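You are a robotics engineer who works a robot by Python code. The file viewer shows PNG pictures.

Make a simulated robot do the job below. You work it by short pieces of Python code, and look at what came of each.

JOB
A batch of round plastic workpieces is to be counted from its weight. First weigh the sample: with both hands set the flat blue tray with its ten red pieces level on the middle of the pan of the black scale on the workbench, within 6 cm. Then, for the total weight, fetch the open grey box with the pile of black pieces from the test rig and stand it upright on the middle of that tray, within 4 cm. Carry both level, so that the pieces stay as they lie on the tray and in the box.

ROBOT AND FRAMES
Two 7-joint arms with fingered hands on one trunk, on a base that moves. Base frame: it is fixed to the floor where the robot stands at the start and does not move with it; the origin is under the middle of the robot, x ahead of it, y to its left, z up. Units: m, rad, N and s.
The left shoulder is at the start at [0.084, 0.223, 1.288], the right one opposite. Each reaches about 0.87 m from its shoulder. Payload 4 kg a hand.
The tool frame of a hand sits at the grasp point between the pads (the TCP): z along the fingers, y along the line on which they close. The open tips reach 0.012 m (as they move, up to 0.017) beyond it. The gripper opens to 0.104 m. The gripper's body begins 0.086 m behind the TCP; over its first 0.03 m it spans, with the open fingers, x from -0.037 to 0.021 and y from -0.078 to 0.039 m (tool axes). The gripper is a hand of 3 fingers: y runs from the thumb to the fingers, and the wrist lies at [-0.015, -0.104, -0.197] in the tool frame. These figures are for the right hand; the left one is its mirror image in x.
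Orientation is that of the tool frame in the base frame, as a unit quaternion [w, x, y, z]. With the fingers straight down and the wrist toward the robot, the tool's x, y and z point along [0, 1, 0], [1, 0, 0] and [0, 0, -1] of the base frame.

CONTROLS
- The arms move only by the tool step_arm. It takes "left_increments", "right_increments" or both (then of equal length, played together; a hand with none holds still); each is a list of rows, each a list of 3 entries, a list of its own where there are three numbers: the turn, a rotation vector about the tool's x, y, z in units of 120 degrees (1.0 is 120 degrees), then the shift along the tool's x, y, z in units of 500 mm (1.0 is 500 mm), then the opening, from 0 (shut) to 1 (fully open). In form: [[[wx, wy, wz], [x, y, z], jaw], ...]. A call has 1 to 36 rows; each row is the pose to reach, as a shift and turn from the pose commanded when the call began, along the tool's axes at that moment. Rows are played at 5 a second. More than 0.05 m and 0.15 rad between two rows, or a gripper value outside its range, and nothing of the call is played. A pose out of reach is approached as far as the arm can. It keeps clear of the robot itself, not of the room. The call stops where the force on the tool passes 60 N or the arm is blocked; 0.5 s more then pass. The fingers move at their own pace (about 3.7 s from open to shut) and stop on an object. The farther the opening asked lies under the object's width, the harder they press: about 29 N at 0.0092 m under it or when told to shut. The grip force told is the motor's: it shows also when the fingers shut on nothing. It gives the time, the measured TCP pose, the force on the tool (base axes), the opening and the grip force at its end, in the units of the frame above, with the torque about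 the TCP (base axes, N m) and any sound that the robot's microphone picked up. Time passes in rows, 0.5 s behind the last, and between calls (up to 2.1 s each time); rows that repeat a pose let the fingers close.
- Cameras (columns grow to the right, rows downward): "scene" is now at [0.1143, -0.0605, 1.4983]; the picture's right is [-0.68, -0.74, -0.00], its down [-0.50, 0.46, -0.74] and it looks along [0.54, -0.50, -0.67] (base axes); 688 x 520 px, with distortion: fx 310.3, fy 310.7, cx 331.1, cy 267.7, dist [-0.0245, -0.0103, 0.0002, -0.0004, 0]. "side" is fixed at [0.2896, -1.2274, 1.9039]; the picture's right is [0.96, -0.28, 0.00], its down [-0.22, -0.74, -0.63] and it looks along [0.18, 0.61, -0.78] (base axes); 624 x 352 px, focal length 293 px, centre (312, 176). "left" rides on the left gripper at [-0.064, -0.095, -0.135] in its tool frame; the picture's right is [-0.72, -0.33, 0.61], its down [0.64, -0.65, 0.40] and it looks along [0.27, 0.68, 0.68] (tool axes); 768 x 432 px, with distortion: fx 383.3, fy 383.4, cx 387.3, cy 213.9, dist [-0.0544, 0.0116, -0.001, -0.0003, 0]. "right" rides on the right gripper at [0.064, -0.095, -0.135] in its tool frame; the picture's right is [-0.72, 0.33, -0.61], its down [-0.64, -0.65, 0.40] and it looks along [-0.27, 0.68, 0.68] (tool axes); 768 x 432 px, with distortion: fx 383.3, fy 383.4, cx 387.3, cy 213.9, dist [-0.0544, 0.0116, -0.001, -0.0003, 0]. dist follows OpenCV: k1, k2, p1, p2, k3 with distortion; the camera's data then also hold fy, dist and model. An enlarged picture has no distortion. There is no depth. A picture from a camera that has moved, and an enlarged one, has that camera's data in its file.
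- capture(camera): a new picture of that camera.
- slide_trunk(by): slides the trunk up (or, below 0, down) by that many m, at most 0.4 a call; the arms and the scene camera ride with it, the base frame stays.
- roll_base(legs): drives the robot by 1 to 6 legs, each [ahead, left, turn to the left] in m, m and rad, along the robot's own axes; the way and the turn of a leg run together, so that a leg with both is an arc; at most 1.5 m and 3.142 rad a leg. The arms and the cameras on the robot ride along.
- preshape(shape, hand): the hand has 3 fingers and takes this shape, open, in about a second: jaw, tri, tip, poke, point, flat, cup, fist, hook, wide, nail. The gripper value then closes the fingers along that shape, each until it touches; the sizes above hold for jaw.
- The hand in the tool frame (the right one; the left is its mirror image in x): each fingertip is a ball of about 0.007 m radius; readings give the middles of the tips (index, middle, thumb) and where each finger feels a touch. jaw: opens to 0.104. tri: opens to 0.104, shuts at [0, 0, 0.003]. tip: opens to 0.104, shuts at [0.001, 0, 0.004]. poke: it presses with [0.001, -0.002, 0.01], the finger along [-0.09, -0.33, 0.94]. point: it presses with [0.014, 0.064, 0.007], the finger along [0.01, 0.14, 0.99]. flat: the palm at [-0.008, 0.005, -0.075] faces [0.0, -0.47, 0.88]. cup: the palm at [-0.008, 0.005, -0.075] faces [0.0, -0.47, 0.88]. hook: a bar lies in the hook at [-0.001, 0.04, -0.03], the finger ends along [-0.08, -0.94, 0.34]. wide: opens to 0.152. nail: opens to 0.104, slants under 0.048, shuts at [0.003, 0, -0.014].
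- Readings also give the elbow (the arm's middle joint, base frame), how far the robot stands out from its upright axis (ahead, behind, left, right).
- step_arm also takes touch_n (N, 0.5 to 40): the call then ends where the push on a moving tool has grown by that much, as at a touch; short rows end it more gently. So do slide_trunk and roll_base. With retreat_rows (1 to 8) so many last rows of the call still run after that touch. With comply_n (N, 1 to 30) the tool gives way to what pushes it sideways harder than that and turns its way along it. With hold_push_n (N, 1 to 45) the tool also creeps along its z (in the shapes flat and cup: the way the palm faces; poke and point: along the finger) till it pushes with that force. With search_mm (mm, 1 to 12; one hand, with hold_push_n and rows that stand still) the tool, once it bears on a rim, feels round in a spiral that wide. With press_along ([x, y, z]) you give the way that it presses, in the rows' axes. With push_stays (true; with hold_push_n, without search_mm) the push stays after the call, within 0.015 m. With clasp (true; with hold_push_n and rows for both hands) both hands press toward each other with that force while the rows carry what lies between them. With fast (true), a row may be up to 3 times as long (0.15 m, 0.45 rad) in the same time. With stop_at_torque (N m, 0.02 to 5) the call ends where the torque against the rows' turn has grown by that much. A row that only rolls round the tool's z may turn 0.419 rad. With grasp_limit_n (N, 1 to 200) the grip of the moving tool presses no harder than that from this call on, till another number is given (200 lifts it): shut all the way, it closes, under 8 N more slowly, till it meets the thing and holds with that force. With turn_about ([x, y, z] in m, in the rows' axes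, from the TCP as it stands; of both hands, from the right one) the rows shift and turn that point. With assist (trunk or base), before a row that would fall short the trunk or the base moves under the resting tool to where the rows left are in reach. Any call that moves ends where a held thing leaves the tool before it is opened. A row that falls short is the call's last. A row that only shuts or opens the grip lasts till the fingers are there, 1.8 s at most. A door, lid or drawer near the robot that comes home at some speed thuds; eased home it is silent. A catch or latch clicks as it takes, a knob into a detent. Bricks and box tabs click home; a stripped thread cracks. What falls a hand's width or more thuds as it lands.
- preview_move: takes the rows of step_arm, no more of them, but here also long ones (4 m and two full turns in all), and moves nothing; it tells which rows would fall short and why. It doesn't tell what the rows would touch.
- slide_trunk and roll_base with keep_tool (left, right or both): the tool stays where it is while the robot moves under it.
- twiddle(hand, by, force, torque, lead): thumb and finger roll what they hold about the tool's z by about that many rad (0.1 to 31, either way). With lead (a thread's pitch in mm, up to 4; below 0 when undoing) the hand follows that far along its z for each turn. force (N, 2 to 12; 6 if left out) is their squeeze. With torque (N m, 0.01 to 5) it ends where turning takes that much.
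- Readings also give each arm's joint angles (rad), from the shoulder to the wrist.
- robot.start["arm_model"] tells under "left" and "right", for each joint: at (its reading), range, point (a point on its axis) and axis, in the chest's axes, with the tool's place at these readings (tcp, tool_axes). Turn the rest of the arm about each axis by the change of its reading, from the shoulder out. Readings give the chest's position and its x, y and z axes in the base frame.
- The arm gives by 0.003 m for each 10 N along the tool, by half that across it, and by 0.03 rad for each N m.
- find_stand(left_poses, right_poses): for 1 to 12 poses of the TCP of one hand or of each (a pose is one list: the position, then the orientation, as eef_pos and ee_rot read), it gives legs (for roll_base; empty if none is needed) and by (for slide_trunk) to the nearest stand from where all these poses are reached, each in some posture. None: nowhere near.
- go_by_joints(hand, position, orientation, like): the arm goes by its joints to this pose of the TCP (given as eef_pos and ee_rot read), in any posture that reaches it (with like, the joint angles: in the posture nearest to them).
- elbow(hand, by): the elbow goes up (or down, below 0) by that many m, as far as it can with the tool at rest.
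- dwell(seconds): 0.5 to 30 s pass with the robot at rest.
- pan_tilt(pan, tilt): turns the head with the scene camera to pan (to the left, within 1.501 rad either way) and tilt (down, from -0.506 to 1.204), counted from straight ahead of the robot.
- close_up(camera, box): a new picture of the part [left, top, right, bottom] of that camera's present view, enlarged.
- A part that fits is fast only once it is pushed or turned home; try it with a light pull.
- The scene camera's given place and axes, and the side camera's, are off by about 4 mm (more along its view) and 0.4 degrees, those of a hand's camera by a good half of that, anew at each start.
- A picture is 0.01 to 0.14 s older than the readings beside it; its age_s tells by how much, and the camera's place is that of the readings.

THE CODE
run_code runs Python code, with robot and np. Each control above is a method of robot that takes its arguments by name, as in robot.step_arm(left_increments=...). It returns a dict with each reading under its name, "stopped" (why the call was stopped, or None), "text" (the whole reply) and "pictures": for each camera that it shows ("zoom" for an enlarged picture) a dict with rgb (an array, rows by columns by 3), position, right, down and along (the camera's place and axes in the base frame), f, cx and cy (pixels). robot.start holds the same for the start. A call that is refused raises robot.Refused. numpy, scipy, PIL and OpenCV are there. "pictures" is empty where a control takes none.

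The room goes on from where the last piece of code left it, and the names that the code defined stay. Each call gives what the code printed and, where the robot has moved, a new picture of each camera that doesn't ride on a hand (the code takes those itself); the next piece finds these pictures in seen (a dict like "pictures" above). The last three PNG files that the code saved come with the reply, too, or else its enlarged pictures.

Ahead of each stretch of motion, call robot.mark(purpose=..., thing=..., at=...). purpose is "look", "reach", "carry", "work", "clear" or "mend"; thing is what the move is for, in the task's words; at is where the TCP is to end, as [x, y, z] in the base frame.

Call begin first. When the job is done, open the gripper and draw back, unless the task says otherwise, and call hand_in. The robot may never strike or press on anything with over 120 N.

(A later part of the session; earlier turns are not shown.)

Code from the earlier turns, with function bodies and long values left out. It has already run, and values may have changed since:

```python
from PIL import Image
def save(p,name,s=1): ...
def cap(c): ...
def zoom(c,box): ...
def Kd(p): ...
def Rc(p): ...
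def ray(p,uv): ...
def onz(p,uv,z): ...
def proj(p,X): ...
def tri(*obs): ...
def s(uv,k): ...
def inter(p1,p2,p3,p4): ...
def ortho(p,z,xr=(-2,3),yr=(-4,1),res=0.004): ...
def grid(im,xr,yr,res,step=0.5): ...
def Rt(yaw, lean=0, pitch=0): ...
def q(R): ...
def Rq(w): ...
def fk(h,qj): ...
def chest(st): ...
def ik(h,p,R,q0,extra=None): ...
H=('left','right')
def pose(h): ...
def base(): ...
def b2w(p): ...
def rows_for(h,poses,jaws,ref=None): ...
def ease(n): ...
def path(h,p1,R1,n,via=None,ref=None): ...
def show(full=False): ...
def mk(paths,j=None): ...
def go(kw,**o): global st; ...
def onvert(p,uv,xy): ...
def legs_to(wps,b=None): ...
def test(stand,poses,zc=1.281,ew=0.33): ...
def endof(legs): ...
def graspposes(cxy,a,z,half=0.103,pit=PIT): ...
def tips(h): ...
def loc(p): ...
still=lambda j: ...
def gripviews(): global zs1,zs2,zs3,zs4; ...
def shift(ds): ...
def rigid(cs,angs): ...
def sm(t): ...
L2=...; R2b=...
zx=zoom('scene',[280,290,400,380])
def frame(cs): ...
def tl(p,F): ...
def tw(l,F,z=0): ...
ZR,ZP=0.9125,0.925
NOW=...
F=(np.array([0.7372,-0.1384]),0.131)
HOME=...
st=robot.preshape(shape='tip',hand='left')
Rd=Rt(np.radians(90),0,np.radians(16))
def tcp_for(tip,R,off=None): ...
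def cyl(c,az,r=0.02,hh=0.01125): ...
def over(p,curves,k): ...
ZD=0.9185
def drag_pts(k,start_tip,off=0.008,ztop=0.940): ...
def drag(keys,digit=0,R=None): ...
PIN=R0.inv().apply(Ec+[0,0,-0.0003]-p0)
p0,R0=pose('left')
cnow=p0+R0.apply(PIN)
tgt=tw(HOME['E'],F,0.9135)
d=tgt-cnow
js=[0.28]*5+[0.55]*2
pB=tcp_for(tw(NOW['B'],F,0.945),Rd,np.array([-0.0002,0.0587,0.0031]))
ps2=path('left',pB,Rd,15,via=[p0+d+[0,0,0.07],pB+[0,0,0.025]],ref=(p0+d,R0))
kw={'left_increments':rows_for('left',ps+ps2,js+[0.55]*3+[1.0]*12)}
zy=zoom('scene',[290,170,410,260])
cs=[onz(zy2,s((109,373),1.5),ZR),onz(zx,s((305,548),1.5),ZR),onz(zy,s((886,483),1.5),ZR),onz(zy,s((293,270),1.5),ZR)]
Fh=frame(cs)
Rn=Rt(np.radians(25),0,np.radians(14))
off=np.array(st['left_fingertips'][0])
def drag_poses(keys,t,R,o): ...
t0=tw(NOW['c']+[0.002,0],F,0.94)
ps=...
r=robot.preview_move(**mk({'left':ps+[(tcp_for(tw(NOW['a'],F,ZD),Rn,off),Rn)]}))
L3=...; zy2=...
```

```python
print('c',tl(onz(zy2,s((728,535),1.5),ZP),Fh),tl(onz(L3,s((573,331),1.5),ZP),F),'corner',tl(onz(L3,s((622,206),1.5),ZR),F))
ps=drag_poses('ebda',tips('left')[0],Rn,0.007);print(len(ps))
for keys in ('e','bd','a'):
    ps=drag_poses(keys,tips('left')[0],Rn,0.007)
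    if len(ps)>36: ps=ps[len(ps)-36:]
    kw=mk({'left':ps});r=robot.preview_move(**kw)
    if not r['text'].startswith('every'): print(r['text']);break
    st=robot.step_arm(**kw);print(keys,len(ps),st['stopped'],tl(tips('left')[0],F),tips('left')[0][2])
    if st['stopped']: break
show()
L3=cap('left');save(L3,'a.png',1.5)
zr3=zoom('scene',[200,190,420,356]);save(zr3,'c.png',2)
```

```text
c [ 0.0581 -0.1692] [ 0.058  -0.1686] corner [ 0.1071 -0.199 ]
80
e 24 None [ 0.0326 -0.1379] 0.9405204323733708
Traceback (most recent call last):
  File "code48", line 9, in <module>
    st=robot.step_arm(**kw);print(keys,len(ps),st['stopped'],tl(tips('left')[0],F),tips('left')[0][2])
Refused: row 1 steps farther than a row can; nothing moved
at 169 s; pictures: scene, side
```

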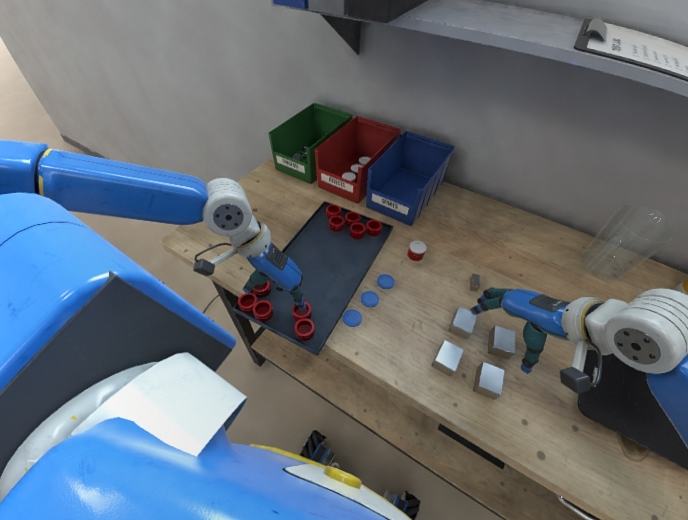

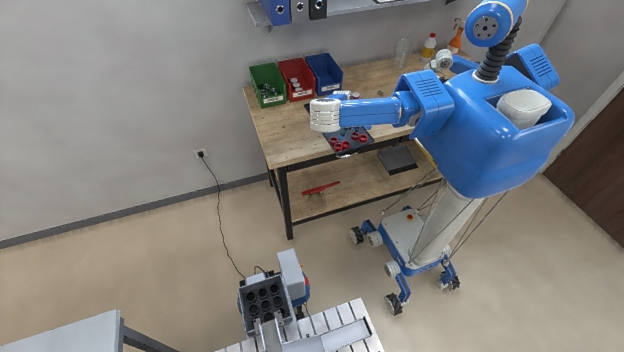

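```python
for keys in ('b','d','a'):
    ps=drag_poses(keys,tips('left')[0],Rn,0.007)
    kw=mk({'left':ps});r=robot.preview_move(**kw)
    if not r['text'].startswith('every'): print(r['text']);break
    st=robot.step_arm(**kw);print(keys,len(ps),st['stopped'],tl(tips('left')[0],F),tips('left')[0][2])
    if st['stopped']: break
show()
L3=cap('left');save(L3,'a.png',1.5)
zr3=zoom('scene',[200,190,420,356]);save(zr3,'c.png',2)
save(zoom('scene',[455,270,595,385]),'b.png',1.5)
```

```text
b 19 None [ 0.0031 -0.1668] 0.9397042437327576
d 21 None [-0.0272 -0.1345] 0.9407498545148395
a 16 None [-0.0577 -0.1691] 0.938902164074994
stopped: None t 184.1 base [1.0816, -0.6136, 1.655] out [0.525, 0.337, 0.594, 0.516] chest [1.0797, -0.6086, 1.2824]
left [0.6537, -0.3358, 0.9553] [-0.064, 0.536, 0.835, -0.103] F [0.0, 0.3, 0.4] T [-0.05, 0.01, 0.02] gap 0.0948 grip 0.0
   q [0.082, 2.021, -0.787, 2.192, 2.168, -0.545, -1.257] elbow [0.5533, -0.5622, 1.4043] tips [[0.0001, 0.0556, 0.0031], [0.009, -0.0046, -0.0467], [0.0007, -0.0595, 0.0012]]
right [1.1269, -0.1398, 1.0007] [0.002, -0.499, 0.867, -0.002] F [-0.7, -0.3, 0.2] T [0.02, 0.01, 0.02] gap 0.0951 grip 0.0
   q [0.543, 0.862, -0.625, 2.18, 1.016, -1.241, 0.115] elbow [1.4978, -0.3258, 1.1145] tips [[0.0064, 0.059, 0.0018], [-0.0109, 0.0588, 0.0047], [0.0006, -0.0606, 0.0008]]
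left joints allow a turn about the tool's z of [2.967, -0.349]
at 186 s; pictures: scene, side, a.png, c.png, b.png
```

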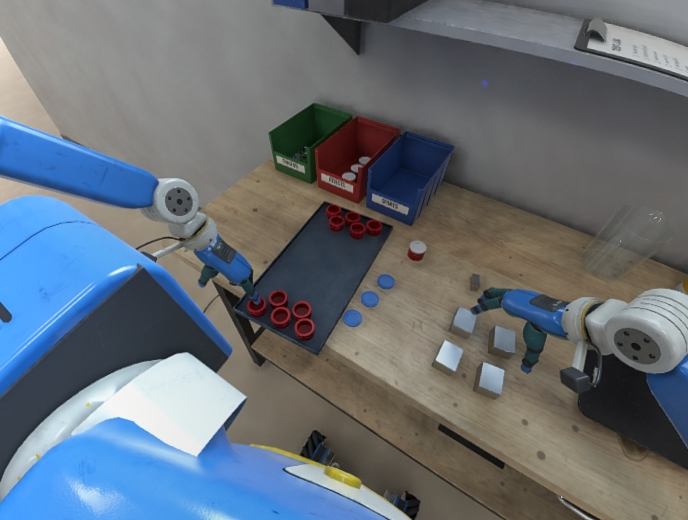

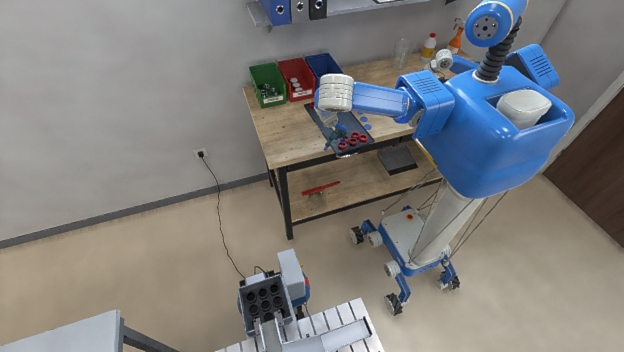

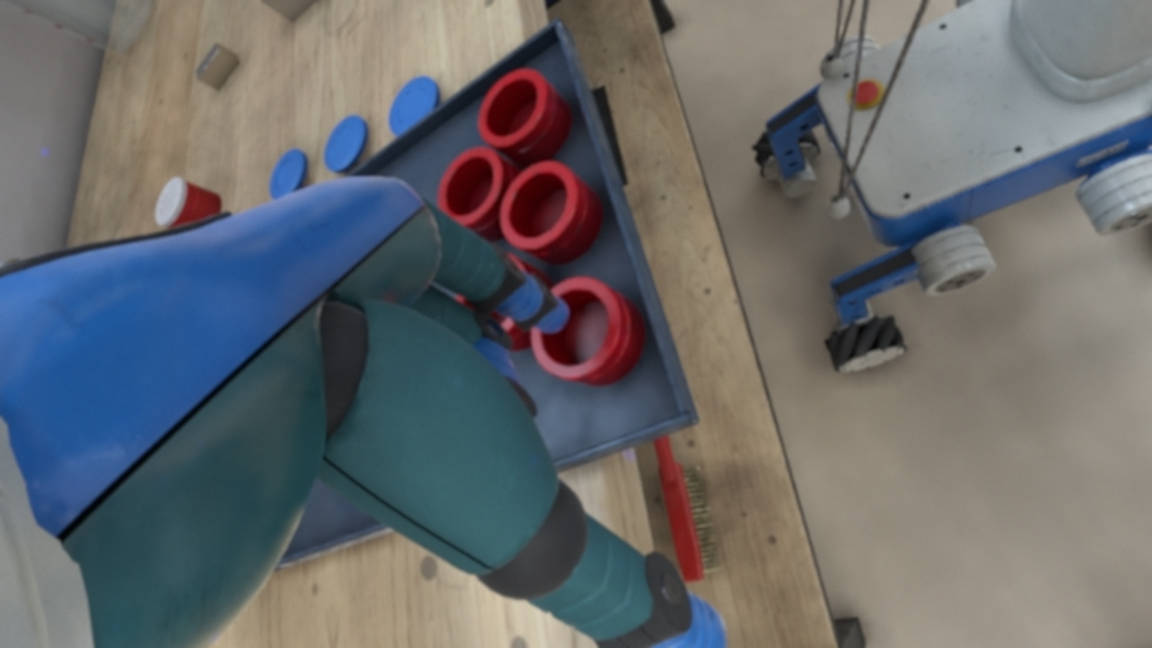

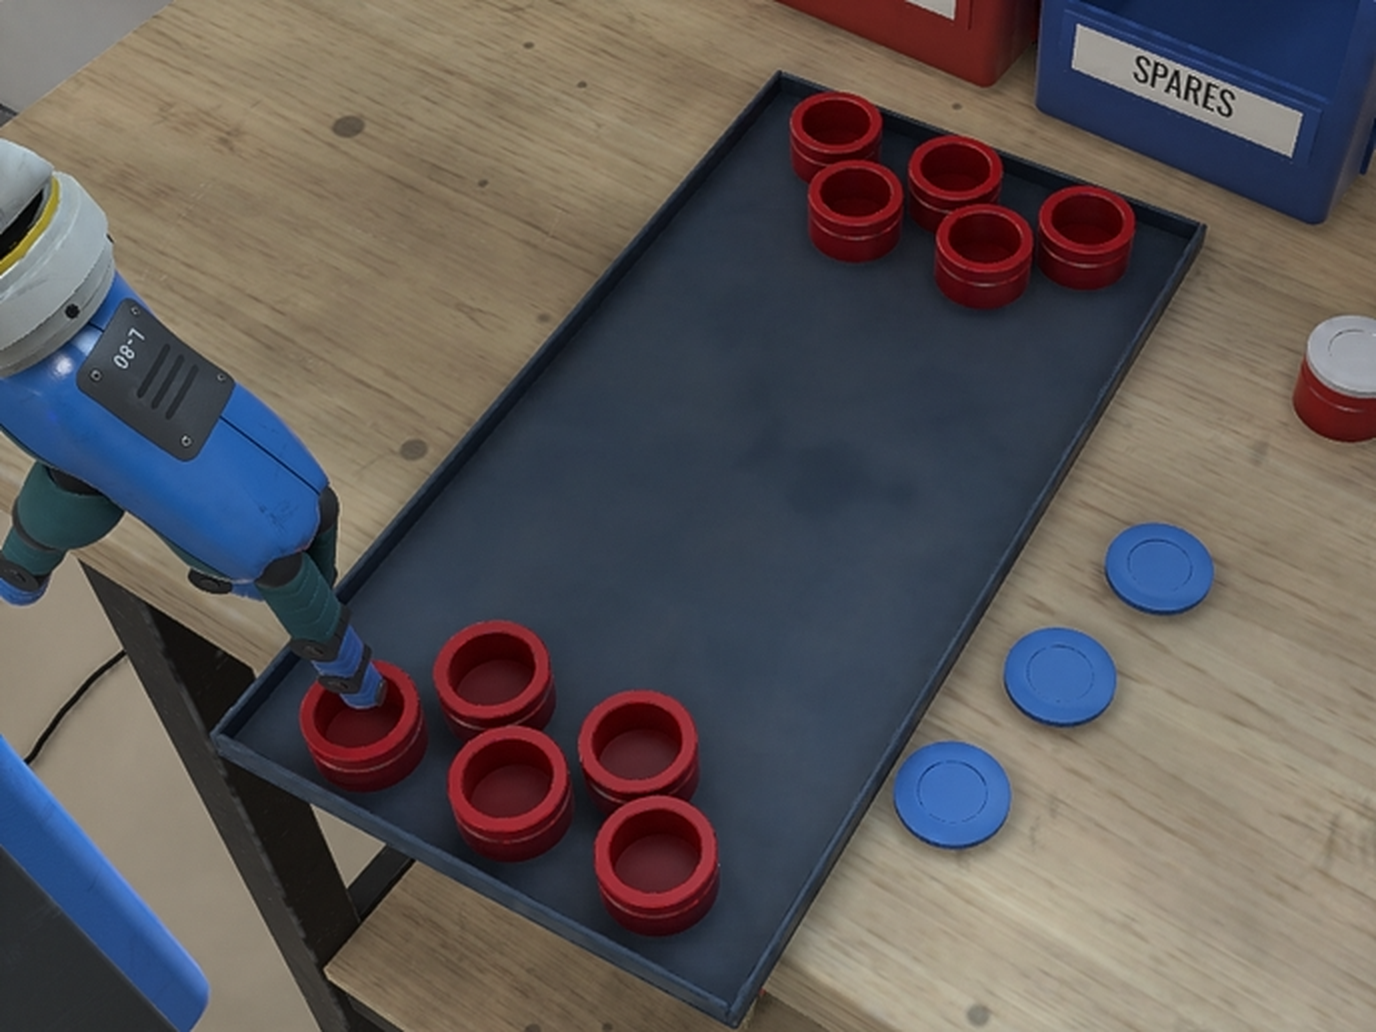

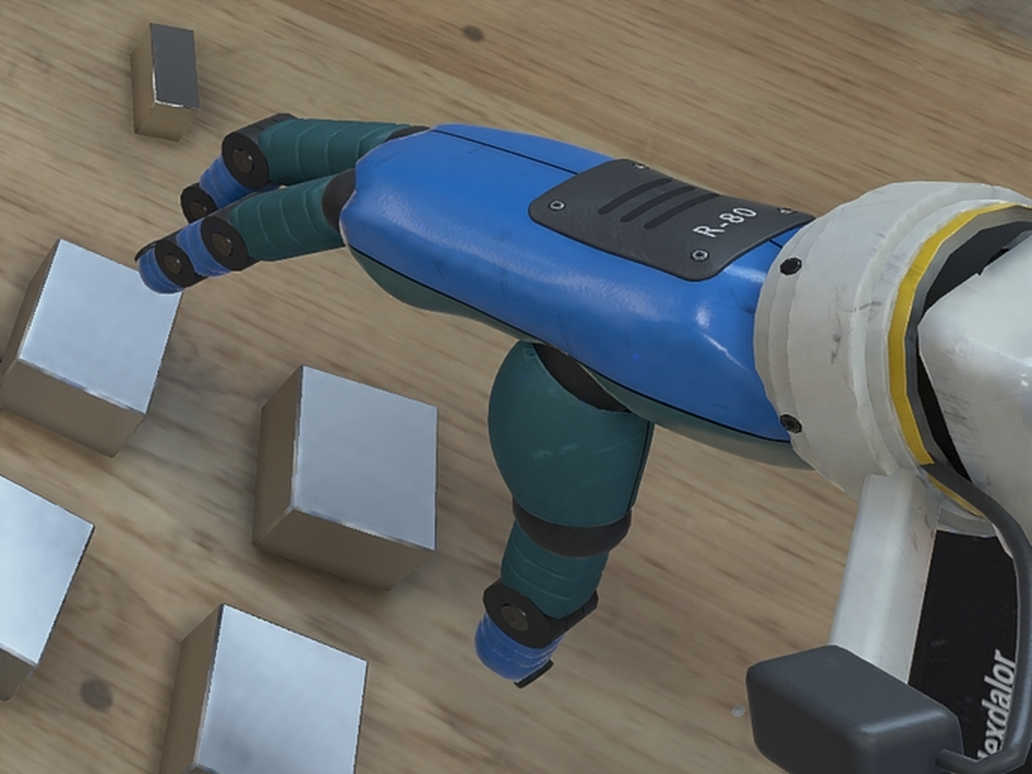

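```python
Fh=frame([onz(zr3,s(u,2),ZR) for u in [(211,735),(733,1016),(1208,225),(779,70)]]);print(Fh)
PC={k:tl(onz(zr3,s(u,2),ZP),Fh) for k,u in dict(A=(836,122),B=(955,168),C=(1087,219),D=(855,194),E=(984,239),a=(360,714),b=(508,778),c=(656,850),d=(492,670),e=(638,740)).items()}
print({k:np.round((PC[k]-HOME[k])*1000,1) for k in PC})
print('lids',[tl(onz(zr3,s(u,2),0.903),Fh) for u in [(952,792),(1060,674),(1159,566)]])
LEAN=np.radians(55)
TIPM=np.array([0.0,-0.001,0.0021])
def clasp_poses(F_,z,half,dy=-0.005):
    out={}
    for h,sg in (('left',-1),('right',1)):
        R=Rt(F_[1]+np.pi/2,sg*LEAN,-0.012)
        out[h]=(tw((sg*half,dy),F_,z)-R.apply(TIPM),R)
    return out
robot.mark(purpose="reach",thing="flat blue tray",at=[float(v) for v in clasp_poses(F,0.907,0.112)['right'][0]])
st=robot.preshape(shape='tip',hand='right');print(st['right_fingertips'])
FS=(np.array([1.372,-0.06]),F[1]);FM=((F[0]+FS[0])/2,F[1])
seq=[clasp_poses(F,0.96,0.118),clasp_poses(F,0.907,0.11),clasp_poses(F,0.96,0.108),clasp_poses(FM,0.96,0.108),clasp_poses(FS,0.96,0.108),clasp_poses(FS,0.922,0.108)]
print(robot.preview_move(**mk({h:[g[h] for g in seq] for h in H},1.0))['text'])
print(robot.preview_move(**mk({h:[g[h] for g in seq[:2]] for h in H},1.0))['text'])
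Image.fromarray(grid(ortho(R2b,0.9155,(1.28,1.56),(-0.16,0.06),0.0003),(1.28,1.56),(-0.16,0.06),0.0003,0.02)).save('a.png')
Image.fromarray(grid(ortho(L2,0.9155,(1.28,1.56),(-0.16,0.06),0.0003),(1.28,1.56),(-0.16,0.06),0.0003,0.02)).save('b.png')
```

```text
(array([ 0.7357, -0.1339]), np.float64(0.13431264255667097))
{'A': array([1.6, 0.2]), 'B': array([ 0.2, -1.3]), 'C': array([ 2.3, -4. ]), 'D': array([ 0.2, -2. ]), 'E': array([-0.3, -0.2]), 'a': array([ 2.2, -4.3]), 'b': array([ 0.4, -0.7]), 'c': array([-2.6,  0.2]), 'd': array([ 1.5, -2.2]), 'e': array([ 0.6, -1.7])}
lids [array([ 0.1278, -0.0923]), array([ 0.1407, -0.0308]), array([0.1536, 0.0306])]
[[0.0004, 0.0587, 0.0023], [-0.0089, -0.0035, -0.042], [0.0006, -0.0606, 0.0008]]
left hand would fall short: row 5, 6 (row 5: joint 5 at its end (1 is at the shoulder); short by 0.095 m and 0.0 rad; another posture of the arm reaches the last pose; with assist the robot looks for a place from which the rows are in reach)
left fingertips at the last pose, as now bent (base frame): [[1.258, -0.021, 0.922], [1.221, -0.087, 0.943], [1.273, -0.136, 0.922]]
right fingertips at the last pose, as now bent (base frame): [[1.474, 0.008, 0.922], [1.523, -0.048, 0.939], [1.489, -0.109, 0.921]]
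every row is in reach
left fingertips at the last pose, as now bent (base frame): [[0.622, -0.102, 0.907], [0.585, -0.168, 0.928], [0.637, -0.217, 0.907]]
right fingertips at the last pose, as now bent (base frame): [[0.841, -0.07, 0.908], [0.892, -0.126, 0.927], [0.856, -0.187, 0.907]]
at 187 s; pictures: scene, side, a.png, b.png
```

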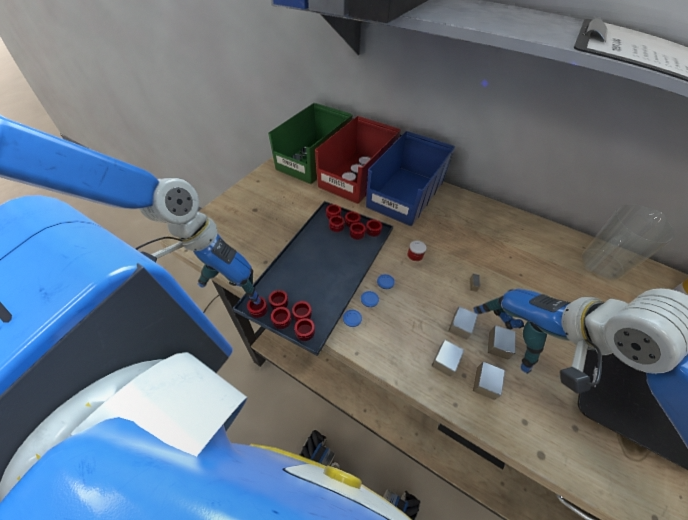

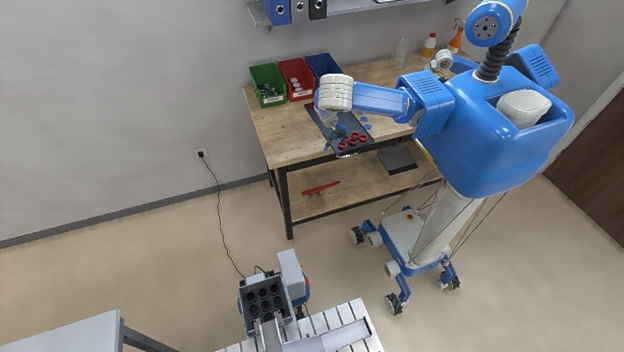

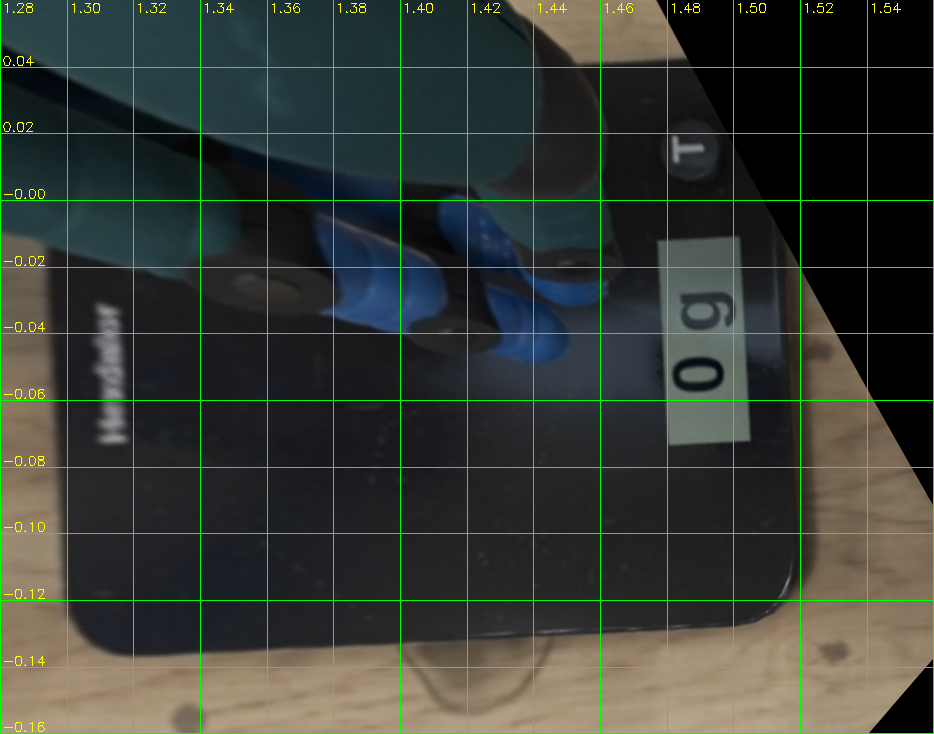

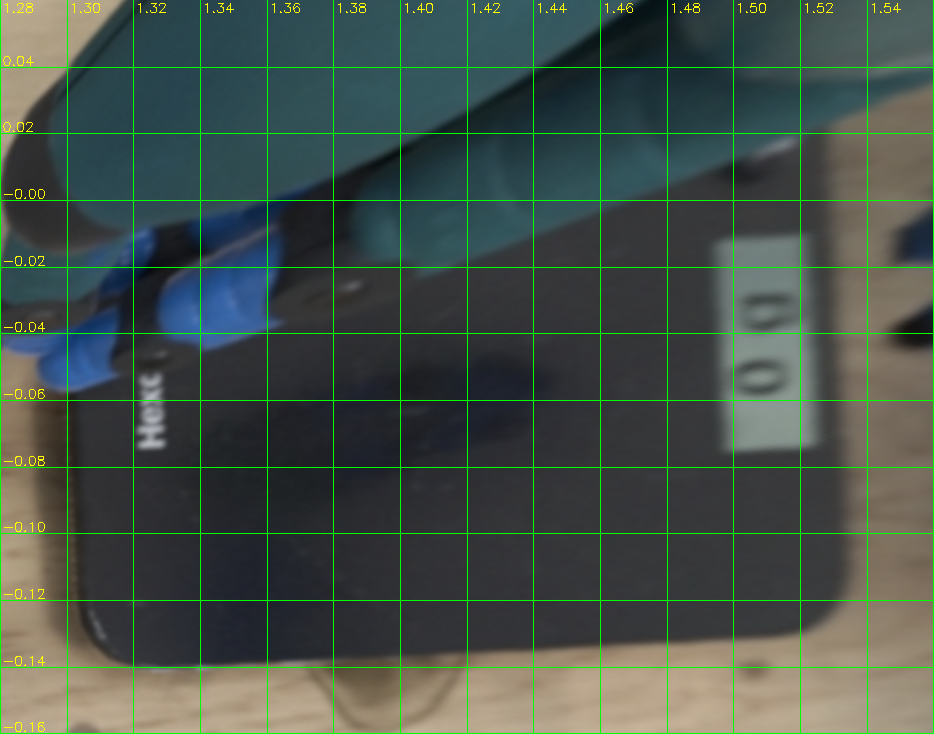

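```python
st=robot.elbow(hand='left',by=-0.24);show()
g=clasp_poses(F,0.922,0.120,-0.012)
ps={'left':path('left',*g['left'],19,via=[pose('left')[0]+[-0.01,0,0.05],g['left'][0]+[-0.02,-0.01,0.07]]),
    'right':path('right',*g['right'],19,via=[pose('right')[0]+[-0.1,0,0.0],g['right'][0]+[0.02,0,0.07]])}
kw=mk(ps,{'left':1.0,'right':0.8});r=robot.preview_move(**kw);print(r['text'])
if r['text'].startswith('every') and st['stopped'] is None:
    go(kw)
    def tipinfo(F_):
        for h in H: print(h,[(np.round(tl(t,F_),4),round(float(t[2]),4)) for t in tips(h)[[0,2]]])
    tipinfo(F)
    L4=cap('left');R4=cap('right');save(L4,'a.png',2);save(R4,'b.png',2)
    zr3=zoom('scene',[200,190,420,356]);save(zr3,'c.png',2)
```

```text
stopped: None t 191.6 base [1.0816, -0.6136, 1.655] out [0.51, 0.337, 0.598, 0.516] chest [1.0794, -0.6087, 1.2826]
left [0.6532, -0.3362, 0.955] [-0.064, 0.536, 0.835, -0.104] F [0.0, -0.3, -0.5] T [0.0, 0.02, -0.02] gap 0.0948 grip 0.1
   q [1.628, 2.018, -2.313, 2.192, 1.92, -0.661, -1.152] elbow [0.5468, -0.5884, 1.3747] tips [[0.0001, 0.0556, 0.0031], [0.009, -0.0046, -0.0467], [0.0007, -0.0595, 0.0012]]
right [1.1267, -0.1398, 1.0008] [0.002, -0.499, 0.867, -0.002] F [0.3, -0.6, 0.1] T [0.01, -0.01, -0.02] gap 0.0975 grip 0.2
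   q [0.543, 0.862, -0.625, 2.18, 1.016, -1.241, 0.115] elbow [1.4978, -0.3258, 1.1145] tips [[0.0004, 0.0587, 0.0023], [-0.0098, -0.0039, -0.0476], [0.0006, -0.0606, 0.0008]]
left hand out of reach, approached as far as the arm can row 1
every row is in reach
left fingertips at the last pose, as now bent (base frame): [[0.613, -0.11, 0.922], [0.576, -0.176, 0.943], [0.628, -0.225, 0.922]]
right fingertips at the last pose, as now bent (base frame): [[0.852, -0.075, 0.923], [0.904, -0.132, 0.943], [0.867, -0.192, 0.922]]
stopped: None t 198.6 base [1.0816, -0.6136, 1.655] out [0.554, 0.338, 0.647, 0.305] chest [1.0779, -0.6095, 1.2833]
left [0.6183, -0.1659, 0.9225] [0.463, -0.062, 0.884, 0.038] F [0.3, -1.2, -0.5] T [-0.01, -0.04, 0.04] gap 0.0948 grip 0.1
   q [-0.087, 1.178, -0.243, 1.365, 2.513, -0.819, -0.51] elbow [0.5605, -0.5776, 1.1554] tips [[0.0001, 0.0556, 0.0031], [0.009, -0.0046, -0.0467], [0.0007, -0.0595, 0.0012]]
right [0.8594, -0.1329, 0.9227] [-0.459, -0.057, 0.886, -0.024] F [0.0, 0.3, 0.1] T [0.01, -0.02, 0.01] gap 0.0806 grip 0.1
   q [0.302, 0.133, -0.778, 1.686, 0.255, -0.686, 1.222] elbow [1.3042, -0.4027, 0.9866] tips [[-0.0003, 0.0484, 0.0029], [-0.0098, -0.0039, -0.0476], [-0.0002, -0.0494, 0.0032]]
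left joints allow a turn about the tool's z of [1.047, -2.967]
right joints allow a turn about the tool's z of [0.524, -5.061]
left [(array([-0.1198,  0.0439]), 0.9212), (array([-0.12  , -0.0712]), 0.9207)]
right [(array([0.12  , 0.0379]), 0.9213), (array([ 0.119 , -0.0599]), 0.9202)]
at 200 s; pictures: scene, side, a.png, b.png, c.png
```

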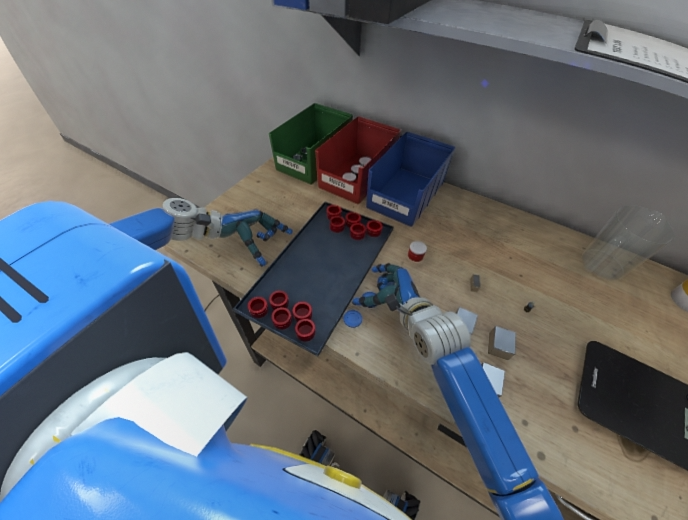

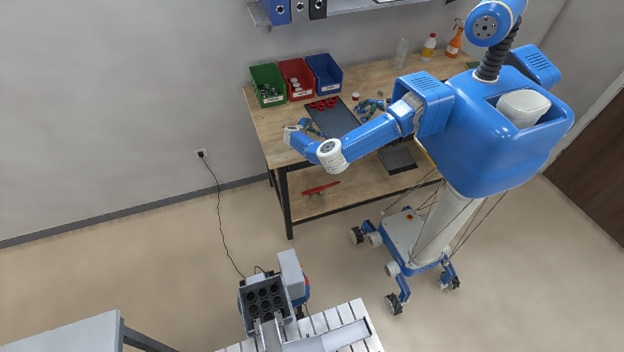

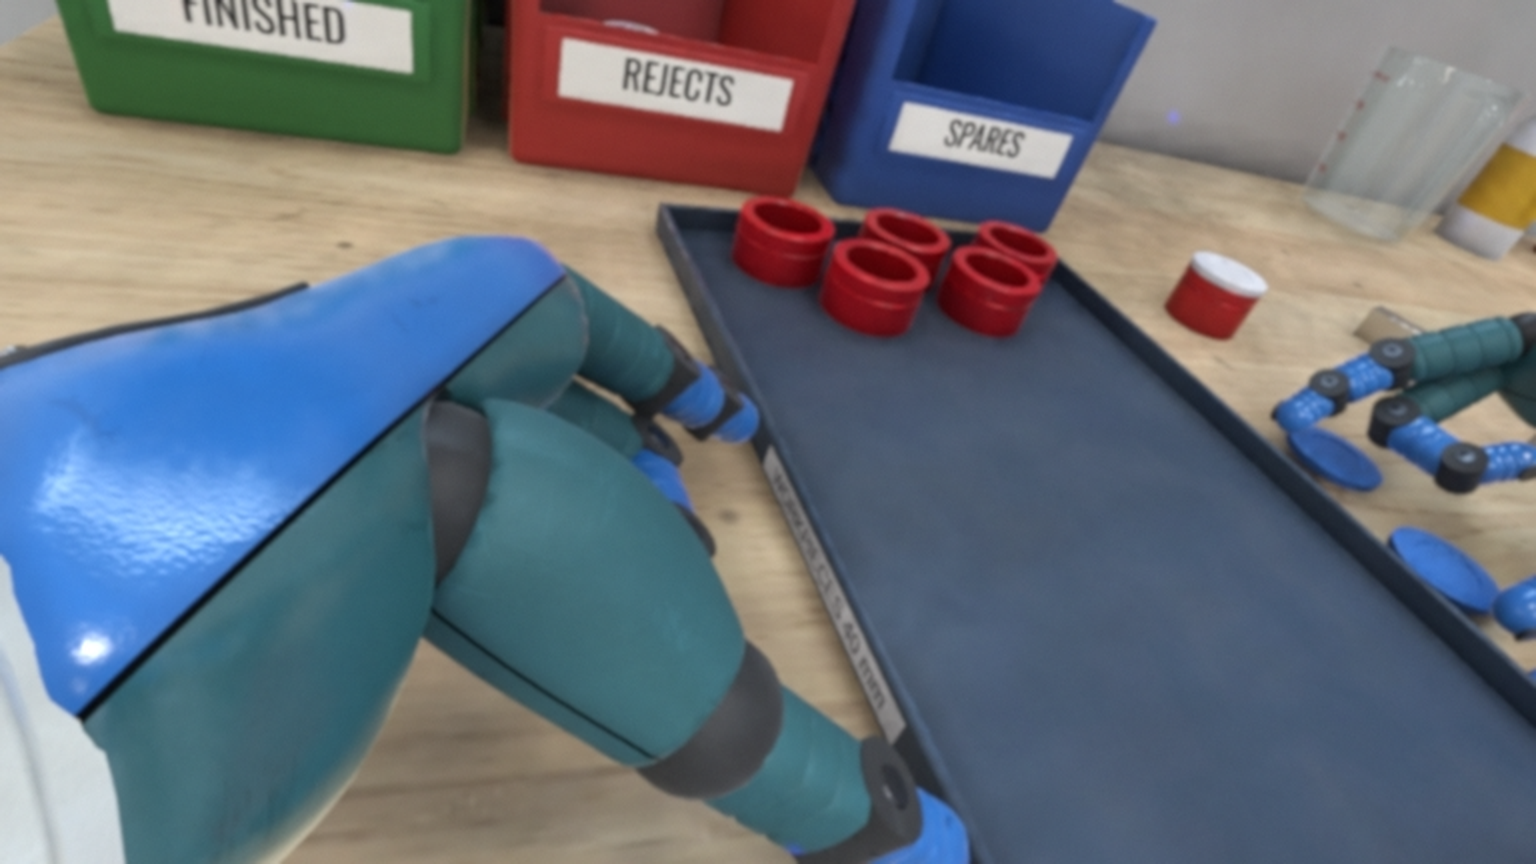

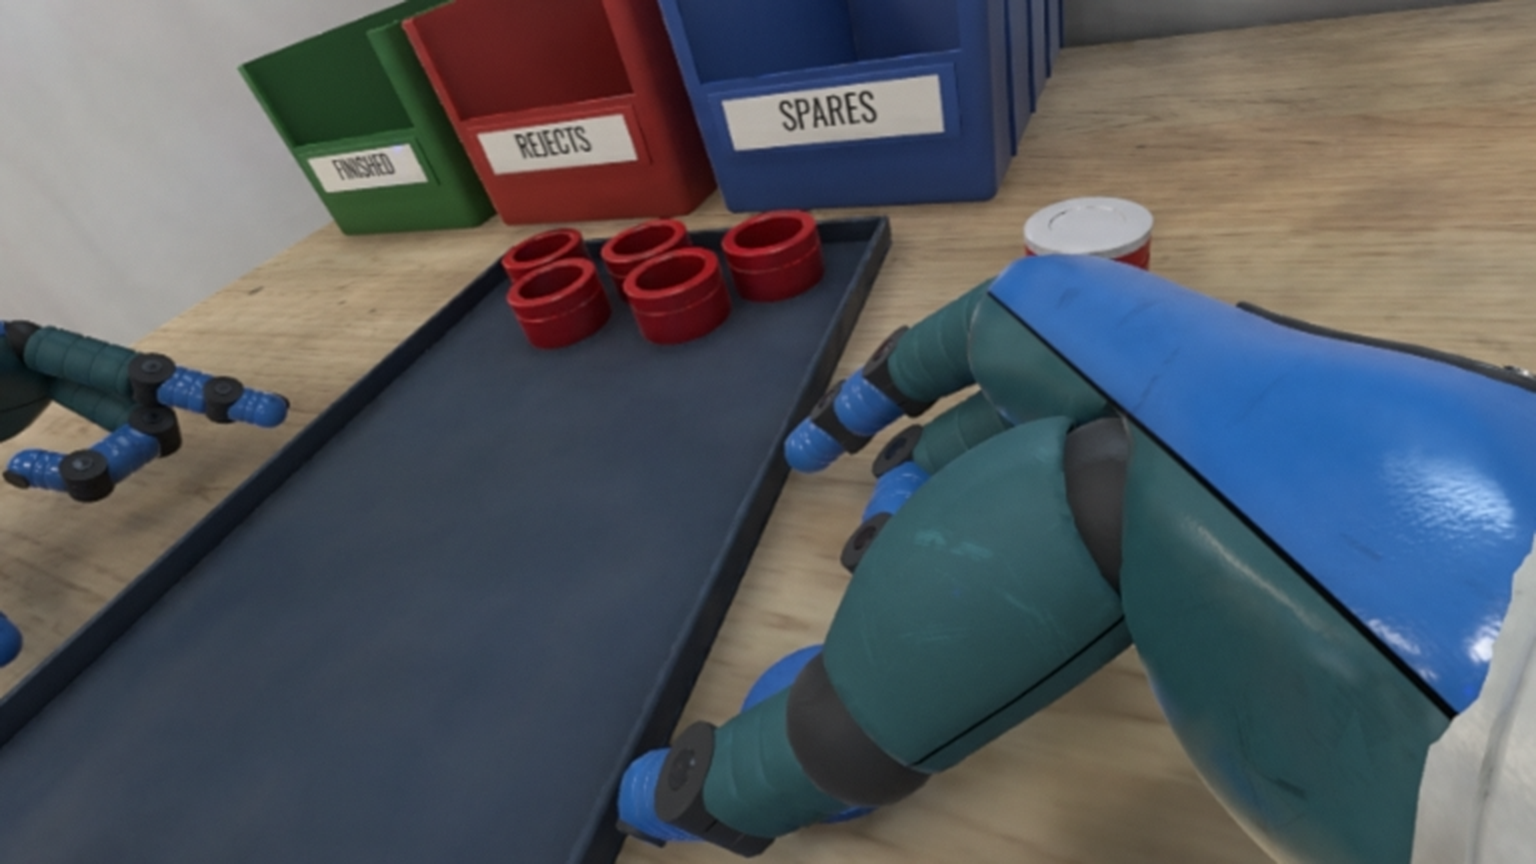

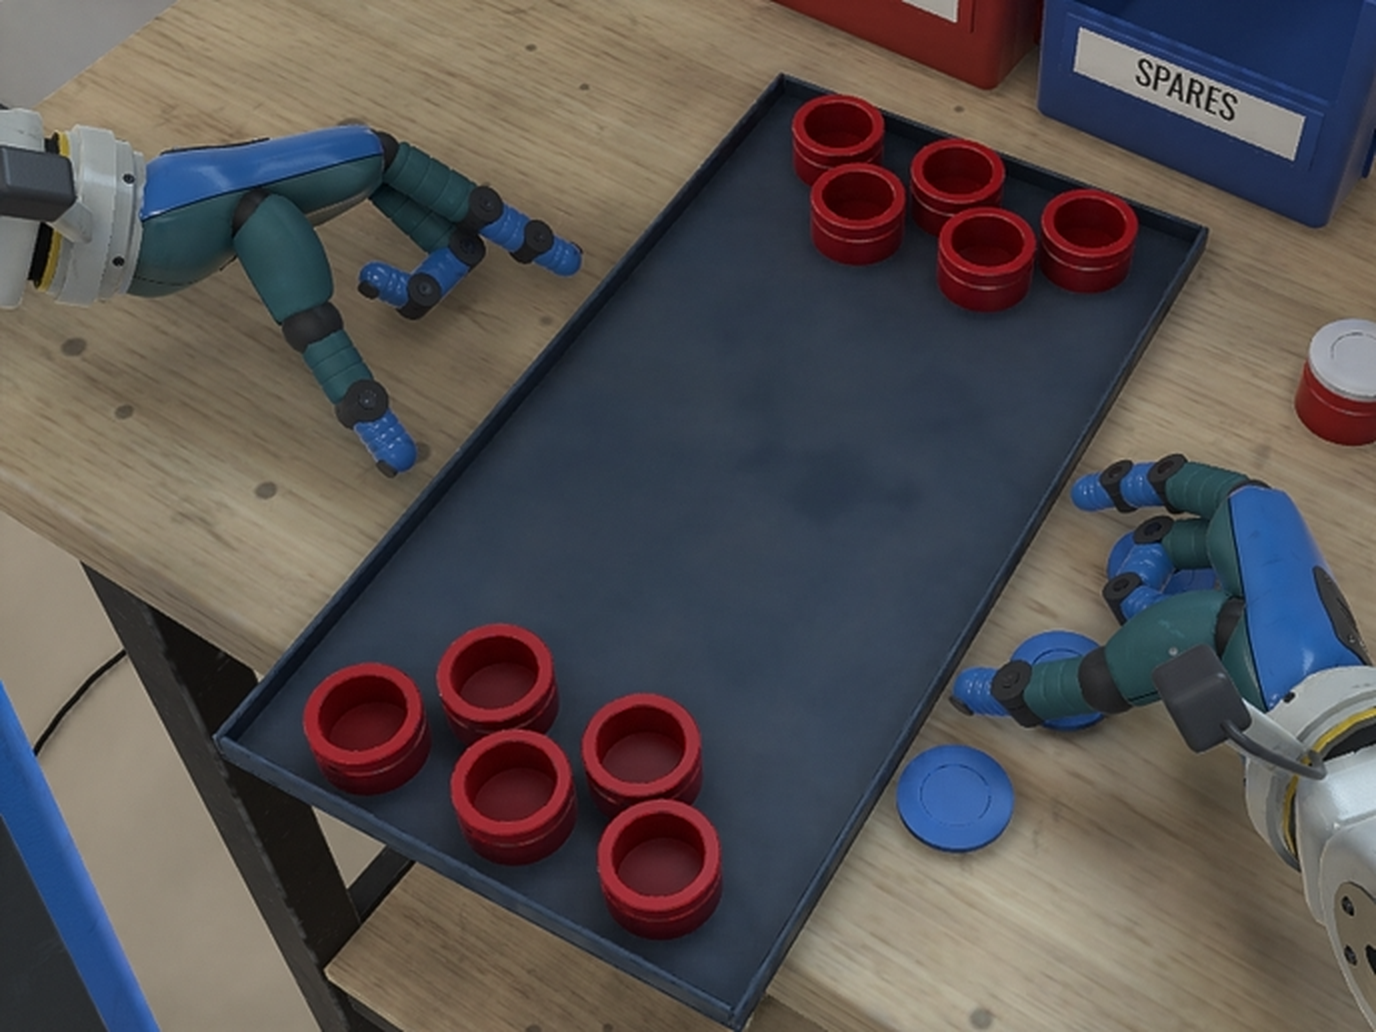

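```python
a=[tl(onz(L4,s(u,2),ZR),F) for u in [(660,205),(775,445),(908,724)]];b=[tl(onz(R4,s(u,2),ZR),F) for u in [(886,217),(700,618),(582,863)]]
print(a,b)
if abs(a[1][0]+0.1055)<0.004 and abs(b[1][0]-0.1055)<0.004:
    e3=np.array([np.cos(F[1]),np.sin(F[1]),0]);ps={}
    for h,sg in (('left',-1),('right',1)):
        p,R=pose(h)
        ps[h]=[(p-sg*e3*0.003*min(1,(i+1)/3)+[0,0,-d],R) for i,d in enumerate([0.004,0.008,0.0105,0.012,0.013,0.0138,0.0146,0.0154,0.0162])]
    go(mk(ps),touch_n=2.5);tipinfo(F)
    def clviews():
        global c1,c2,c3,c4
        c1=zoom('left',[320,170,440,238]);c2=zoom('right',[350,185,470,253]);c3=zoom('left',[400,350,546,432]);c4=zoom('right',[250,350,396,432])
        c5=zoom('right',[90,165,220,238]);c6=zoom('left',[560,170,690,243])
        Image.fromarray(np.vstack([np.hstack([c1['rgb'],c2['rgb']]),np.hstack([c3['rgb'],c4['rgb']]),np.hstack([c5['rgb'],c6['rgb']])]).astype(np.uint8)).save('c.png')
    clviews()
```

```text
[array([-0.1058,  0.2059]), array([-0.1061,  0.0449]), array([-0.1065, -0.046 ])] [array([0.1065, 0.1912]), array([ 0.109 , -0.0175]), array([ 0.1089, -0.0743])]
stopped: stopped in row 9 (right hand): the force on the tool changed by as much as was asked; the commanded pose now lies on the row's line, as far along as the tool got t 204.2 base [1.0816, -0.6136, 1.655] out [0.553, 0.338, 0.645, 0.303] chest [1.0786, -0.6092, 1.2831]
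left [0.622, -0.1651, 0.91] [0.463, -0.062, 0.884, 0.038] F [-0.2, -0.1, -0.7] T [-0.06, 0.02, -0.01] gap 0.0948 grip 0.0
   q [-0.086, 1.117, -0.208, 1.339, 2.435, -0.841, -0.496] elbow [0.5683, -0.5753, 1.136] tips [[0.0001, 0.0556, 0.0031], [0.009, -0.0046, -0.0467], [0.0007, -0.0595, 0.0012]]
right [0.8574, -0.1342, 0.9093] [-0.459, -0.056, 0.886, -0.025] F [-2.4, 0.3, 1.3] T [-0.1, 0.01, -0.04] gap 0.0793 grip 0.1
   q [0.295, 0.124, -0.785, 1.649, 0.25, -0.651, 1.216] elbow [1.3002, -0.402, 0.9838] tips [[-0.0003, 0.0484, 0.0029], [-0.0098, -0.0039, -0.0476], [0.001, -0.0508, 0.0024]]
right_touch [None, None, [-0.0049, -0.0541, 0.0101]]
left joints allow a turn about the tool's z of [1.047, -2.793]
right joints allow a turn about the tool's z of [0.524, -5.061]
stopped in row 9 (right hand) the force on the tool changed by as much as was asked; the commanded pose now lies on the row's line, as far along as the tool got
left [(array([-0.116 ,  0.0442]), 0.9087), (array([-0.1163, -0.0709]), 0.9082)]
right [(array([0.1179, 0.0369]), 0.9077), (array([ 0.1168, -0.0623]), 0.9084)]
at 205 s; pictures: scene, side, c.png
```

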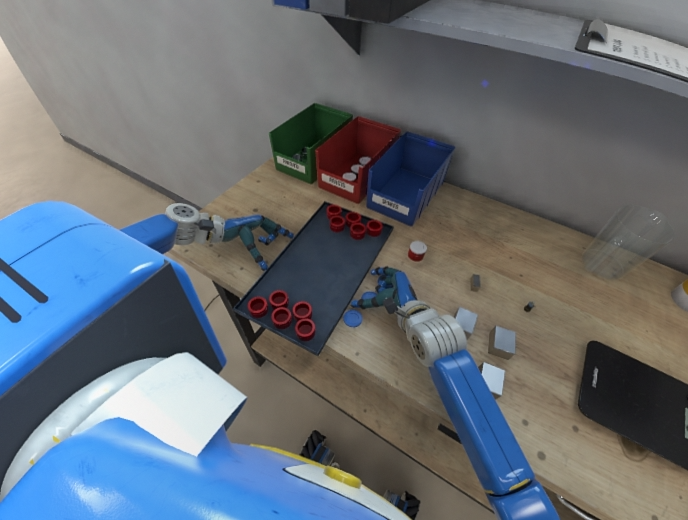

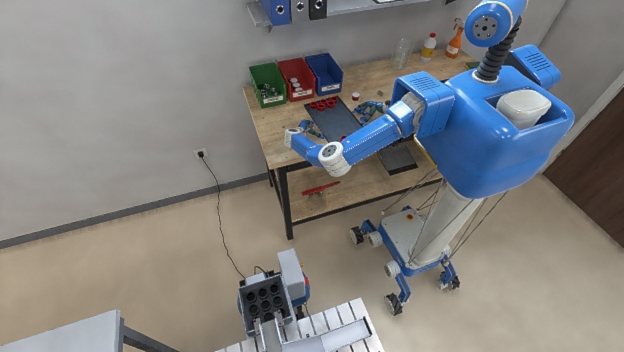

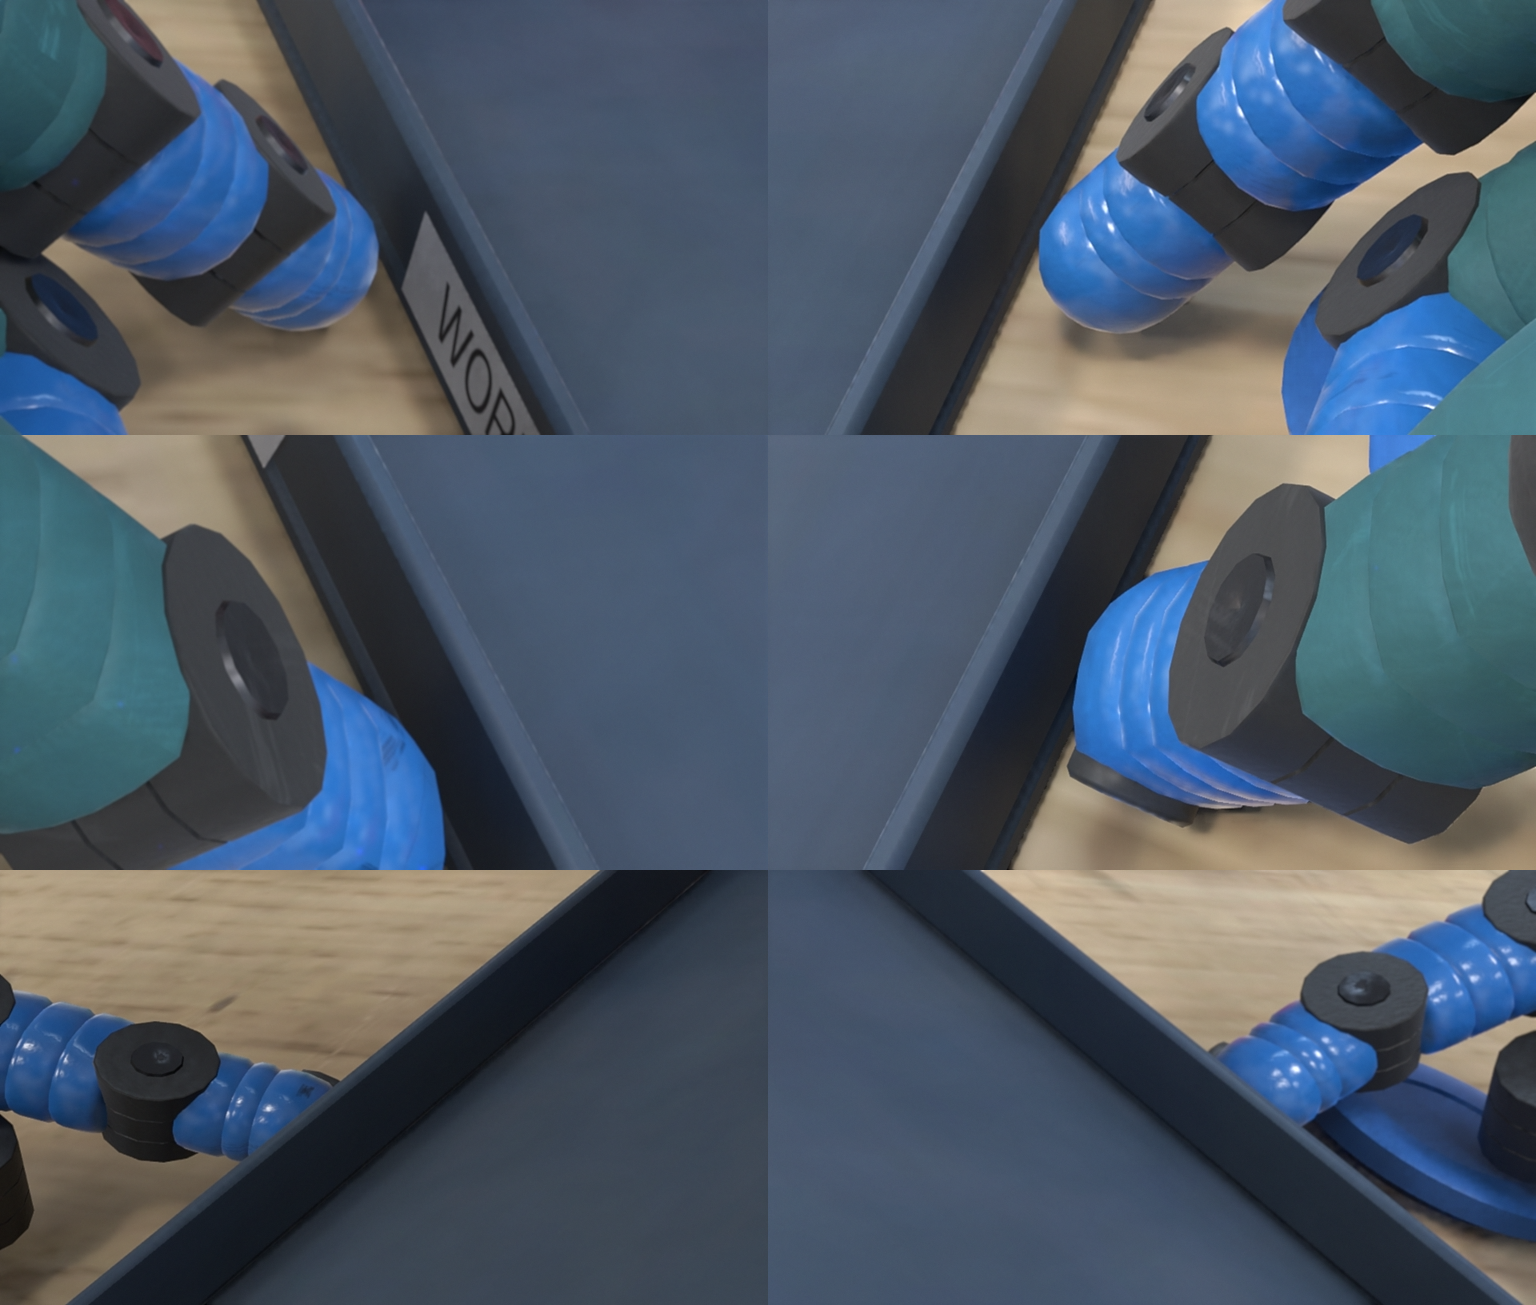

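```python
def mid_about():
    p,R=pose('right');return [float(v) for v in R.inv().apply((pose('left')[0]-p)/2)]
ps={'left':[(pose('left')[0]+[0,0,-0.0005],pose('left')[1])]*8,'right':[pose('right')]*8}
go(mk(ps),clasp=True,hold_push_n=14,turn_about=mid_about(),grasp_limit_n=200);tipinfo(F)
def touchinfo(F_):
    for h in H:
        p,R=pose(h)
        print(h,'touch',[None if t is None else (np.round(tl(p+R.apply(t),F_),4),round(float((p+R.apply(t))[2]),4)) for t in st.get(h+'_touch',[])])
touchinfo(F);clviews()
```

```text
stopped: None t 209.0 base [1.0816, -0.6136, 1.655] out [0.553, 0.338, 0.638, 0.299] chest [1.0793, -0.6098, 1.2828]
left [0.6286, -0.165, 0.9092] [0.46, -0.06, 0.885, 0.035] F [-13.3, -2.2, 1.0] T [-0.18, -0.01, -0.31] gap 0.1042 grip 0.0
   q [-0.086, 1.121, -0.215, 1.36, 2.419, -0.822, -0.478] elbow [0.5663, -0.5751, 1.1369] tips [[-0.0016, 0.0616, 0.0015], [0.009, -0.0046, -0.0467], [0.0017, -0.0595, 0.0017]]
right [0.8517, -0.1341, 0.911] [-0.459, -0.058, 0.886, -0.03] F [15.3, 2.3, 6.7] T [-0.44, -0.08, 0.35] gap 0.0812 grip 1.3
   q [0.309, 0.108, -0.785, 1.634, 0.257, -0.661, 1.213] elbow [1.2967, -0.401, 0.9821] tips [[-0.0024, 0.0447, 0.0041], [-0.0088, -0.0039, -0.0538], [-0.0018, -0.0512, 0.0033]]
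left_mean force [-11.97, -0.77, 1.78]
left_touch [[-0.0038, 0.0631, 0.0064], None, [-0.0011, -0.0636, 0.0067]]
right_mean force [13.53, 1.39, 7.5]
right_touch [[0.0013, 0.0505, 0.0112], None, [-0.0018, -0.0565, 0.0093]]
left joints allow a turn about the tool's z of [1.047, -2.967]
right joints allow a turn about the tool's z of [0.349, -5.061]
left [(array([-0.1095,  0.0494]), 0.9101), (array([-0.1103, -0.0717]), 0.9064)]
right [(array([0.1121, 0.034 ]), 0.9067), (array([ 0.1124, -0.0619]), 0.9076)]
left touch [(array([-0.1042,  0.051 ]), 0.9091), None, (array([-0.1045, -0.0757]), 0.9058)]
right touch [(array([0.1042, 0.0398]), 0.9056), None, (array([ 0.1075, -0.0672]), 0.9042)]
at 209 s; pictures: scene, side, c.png
```

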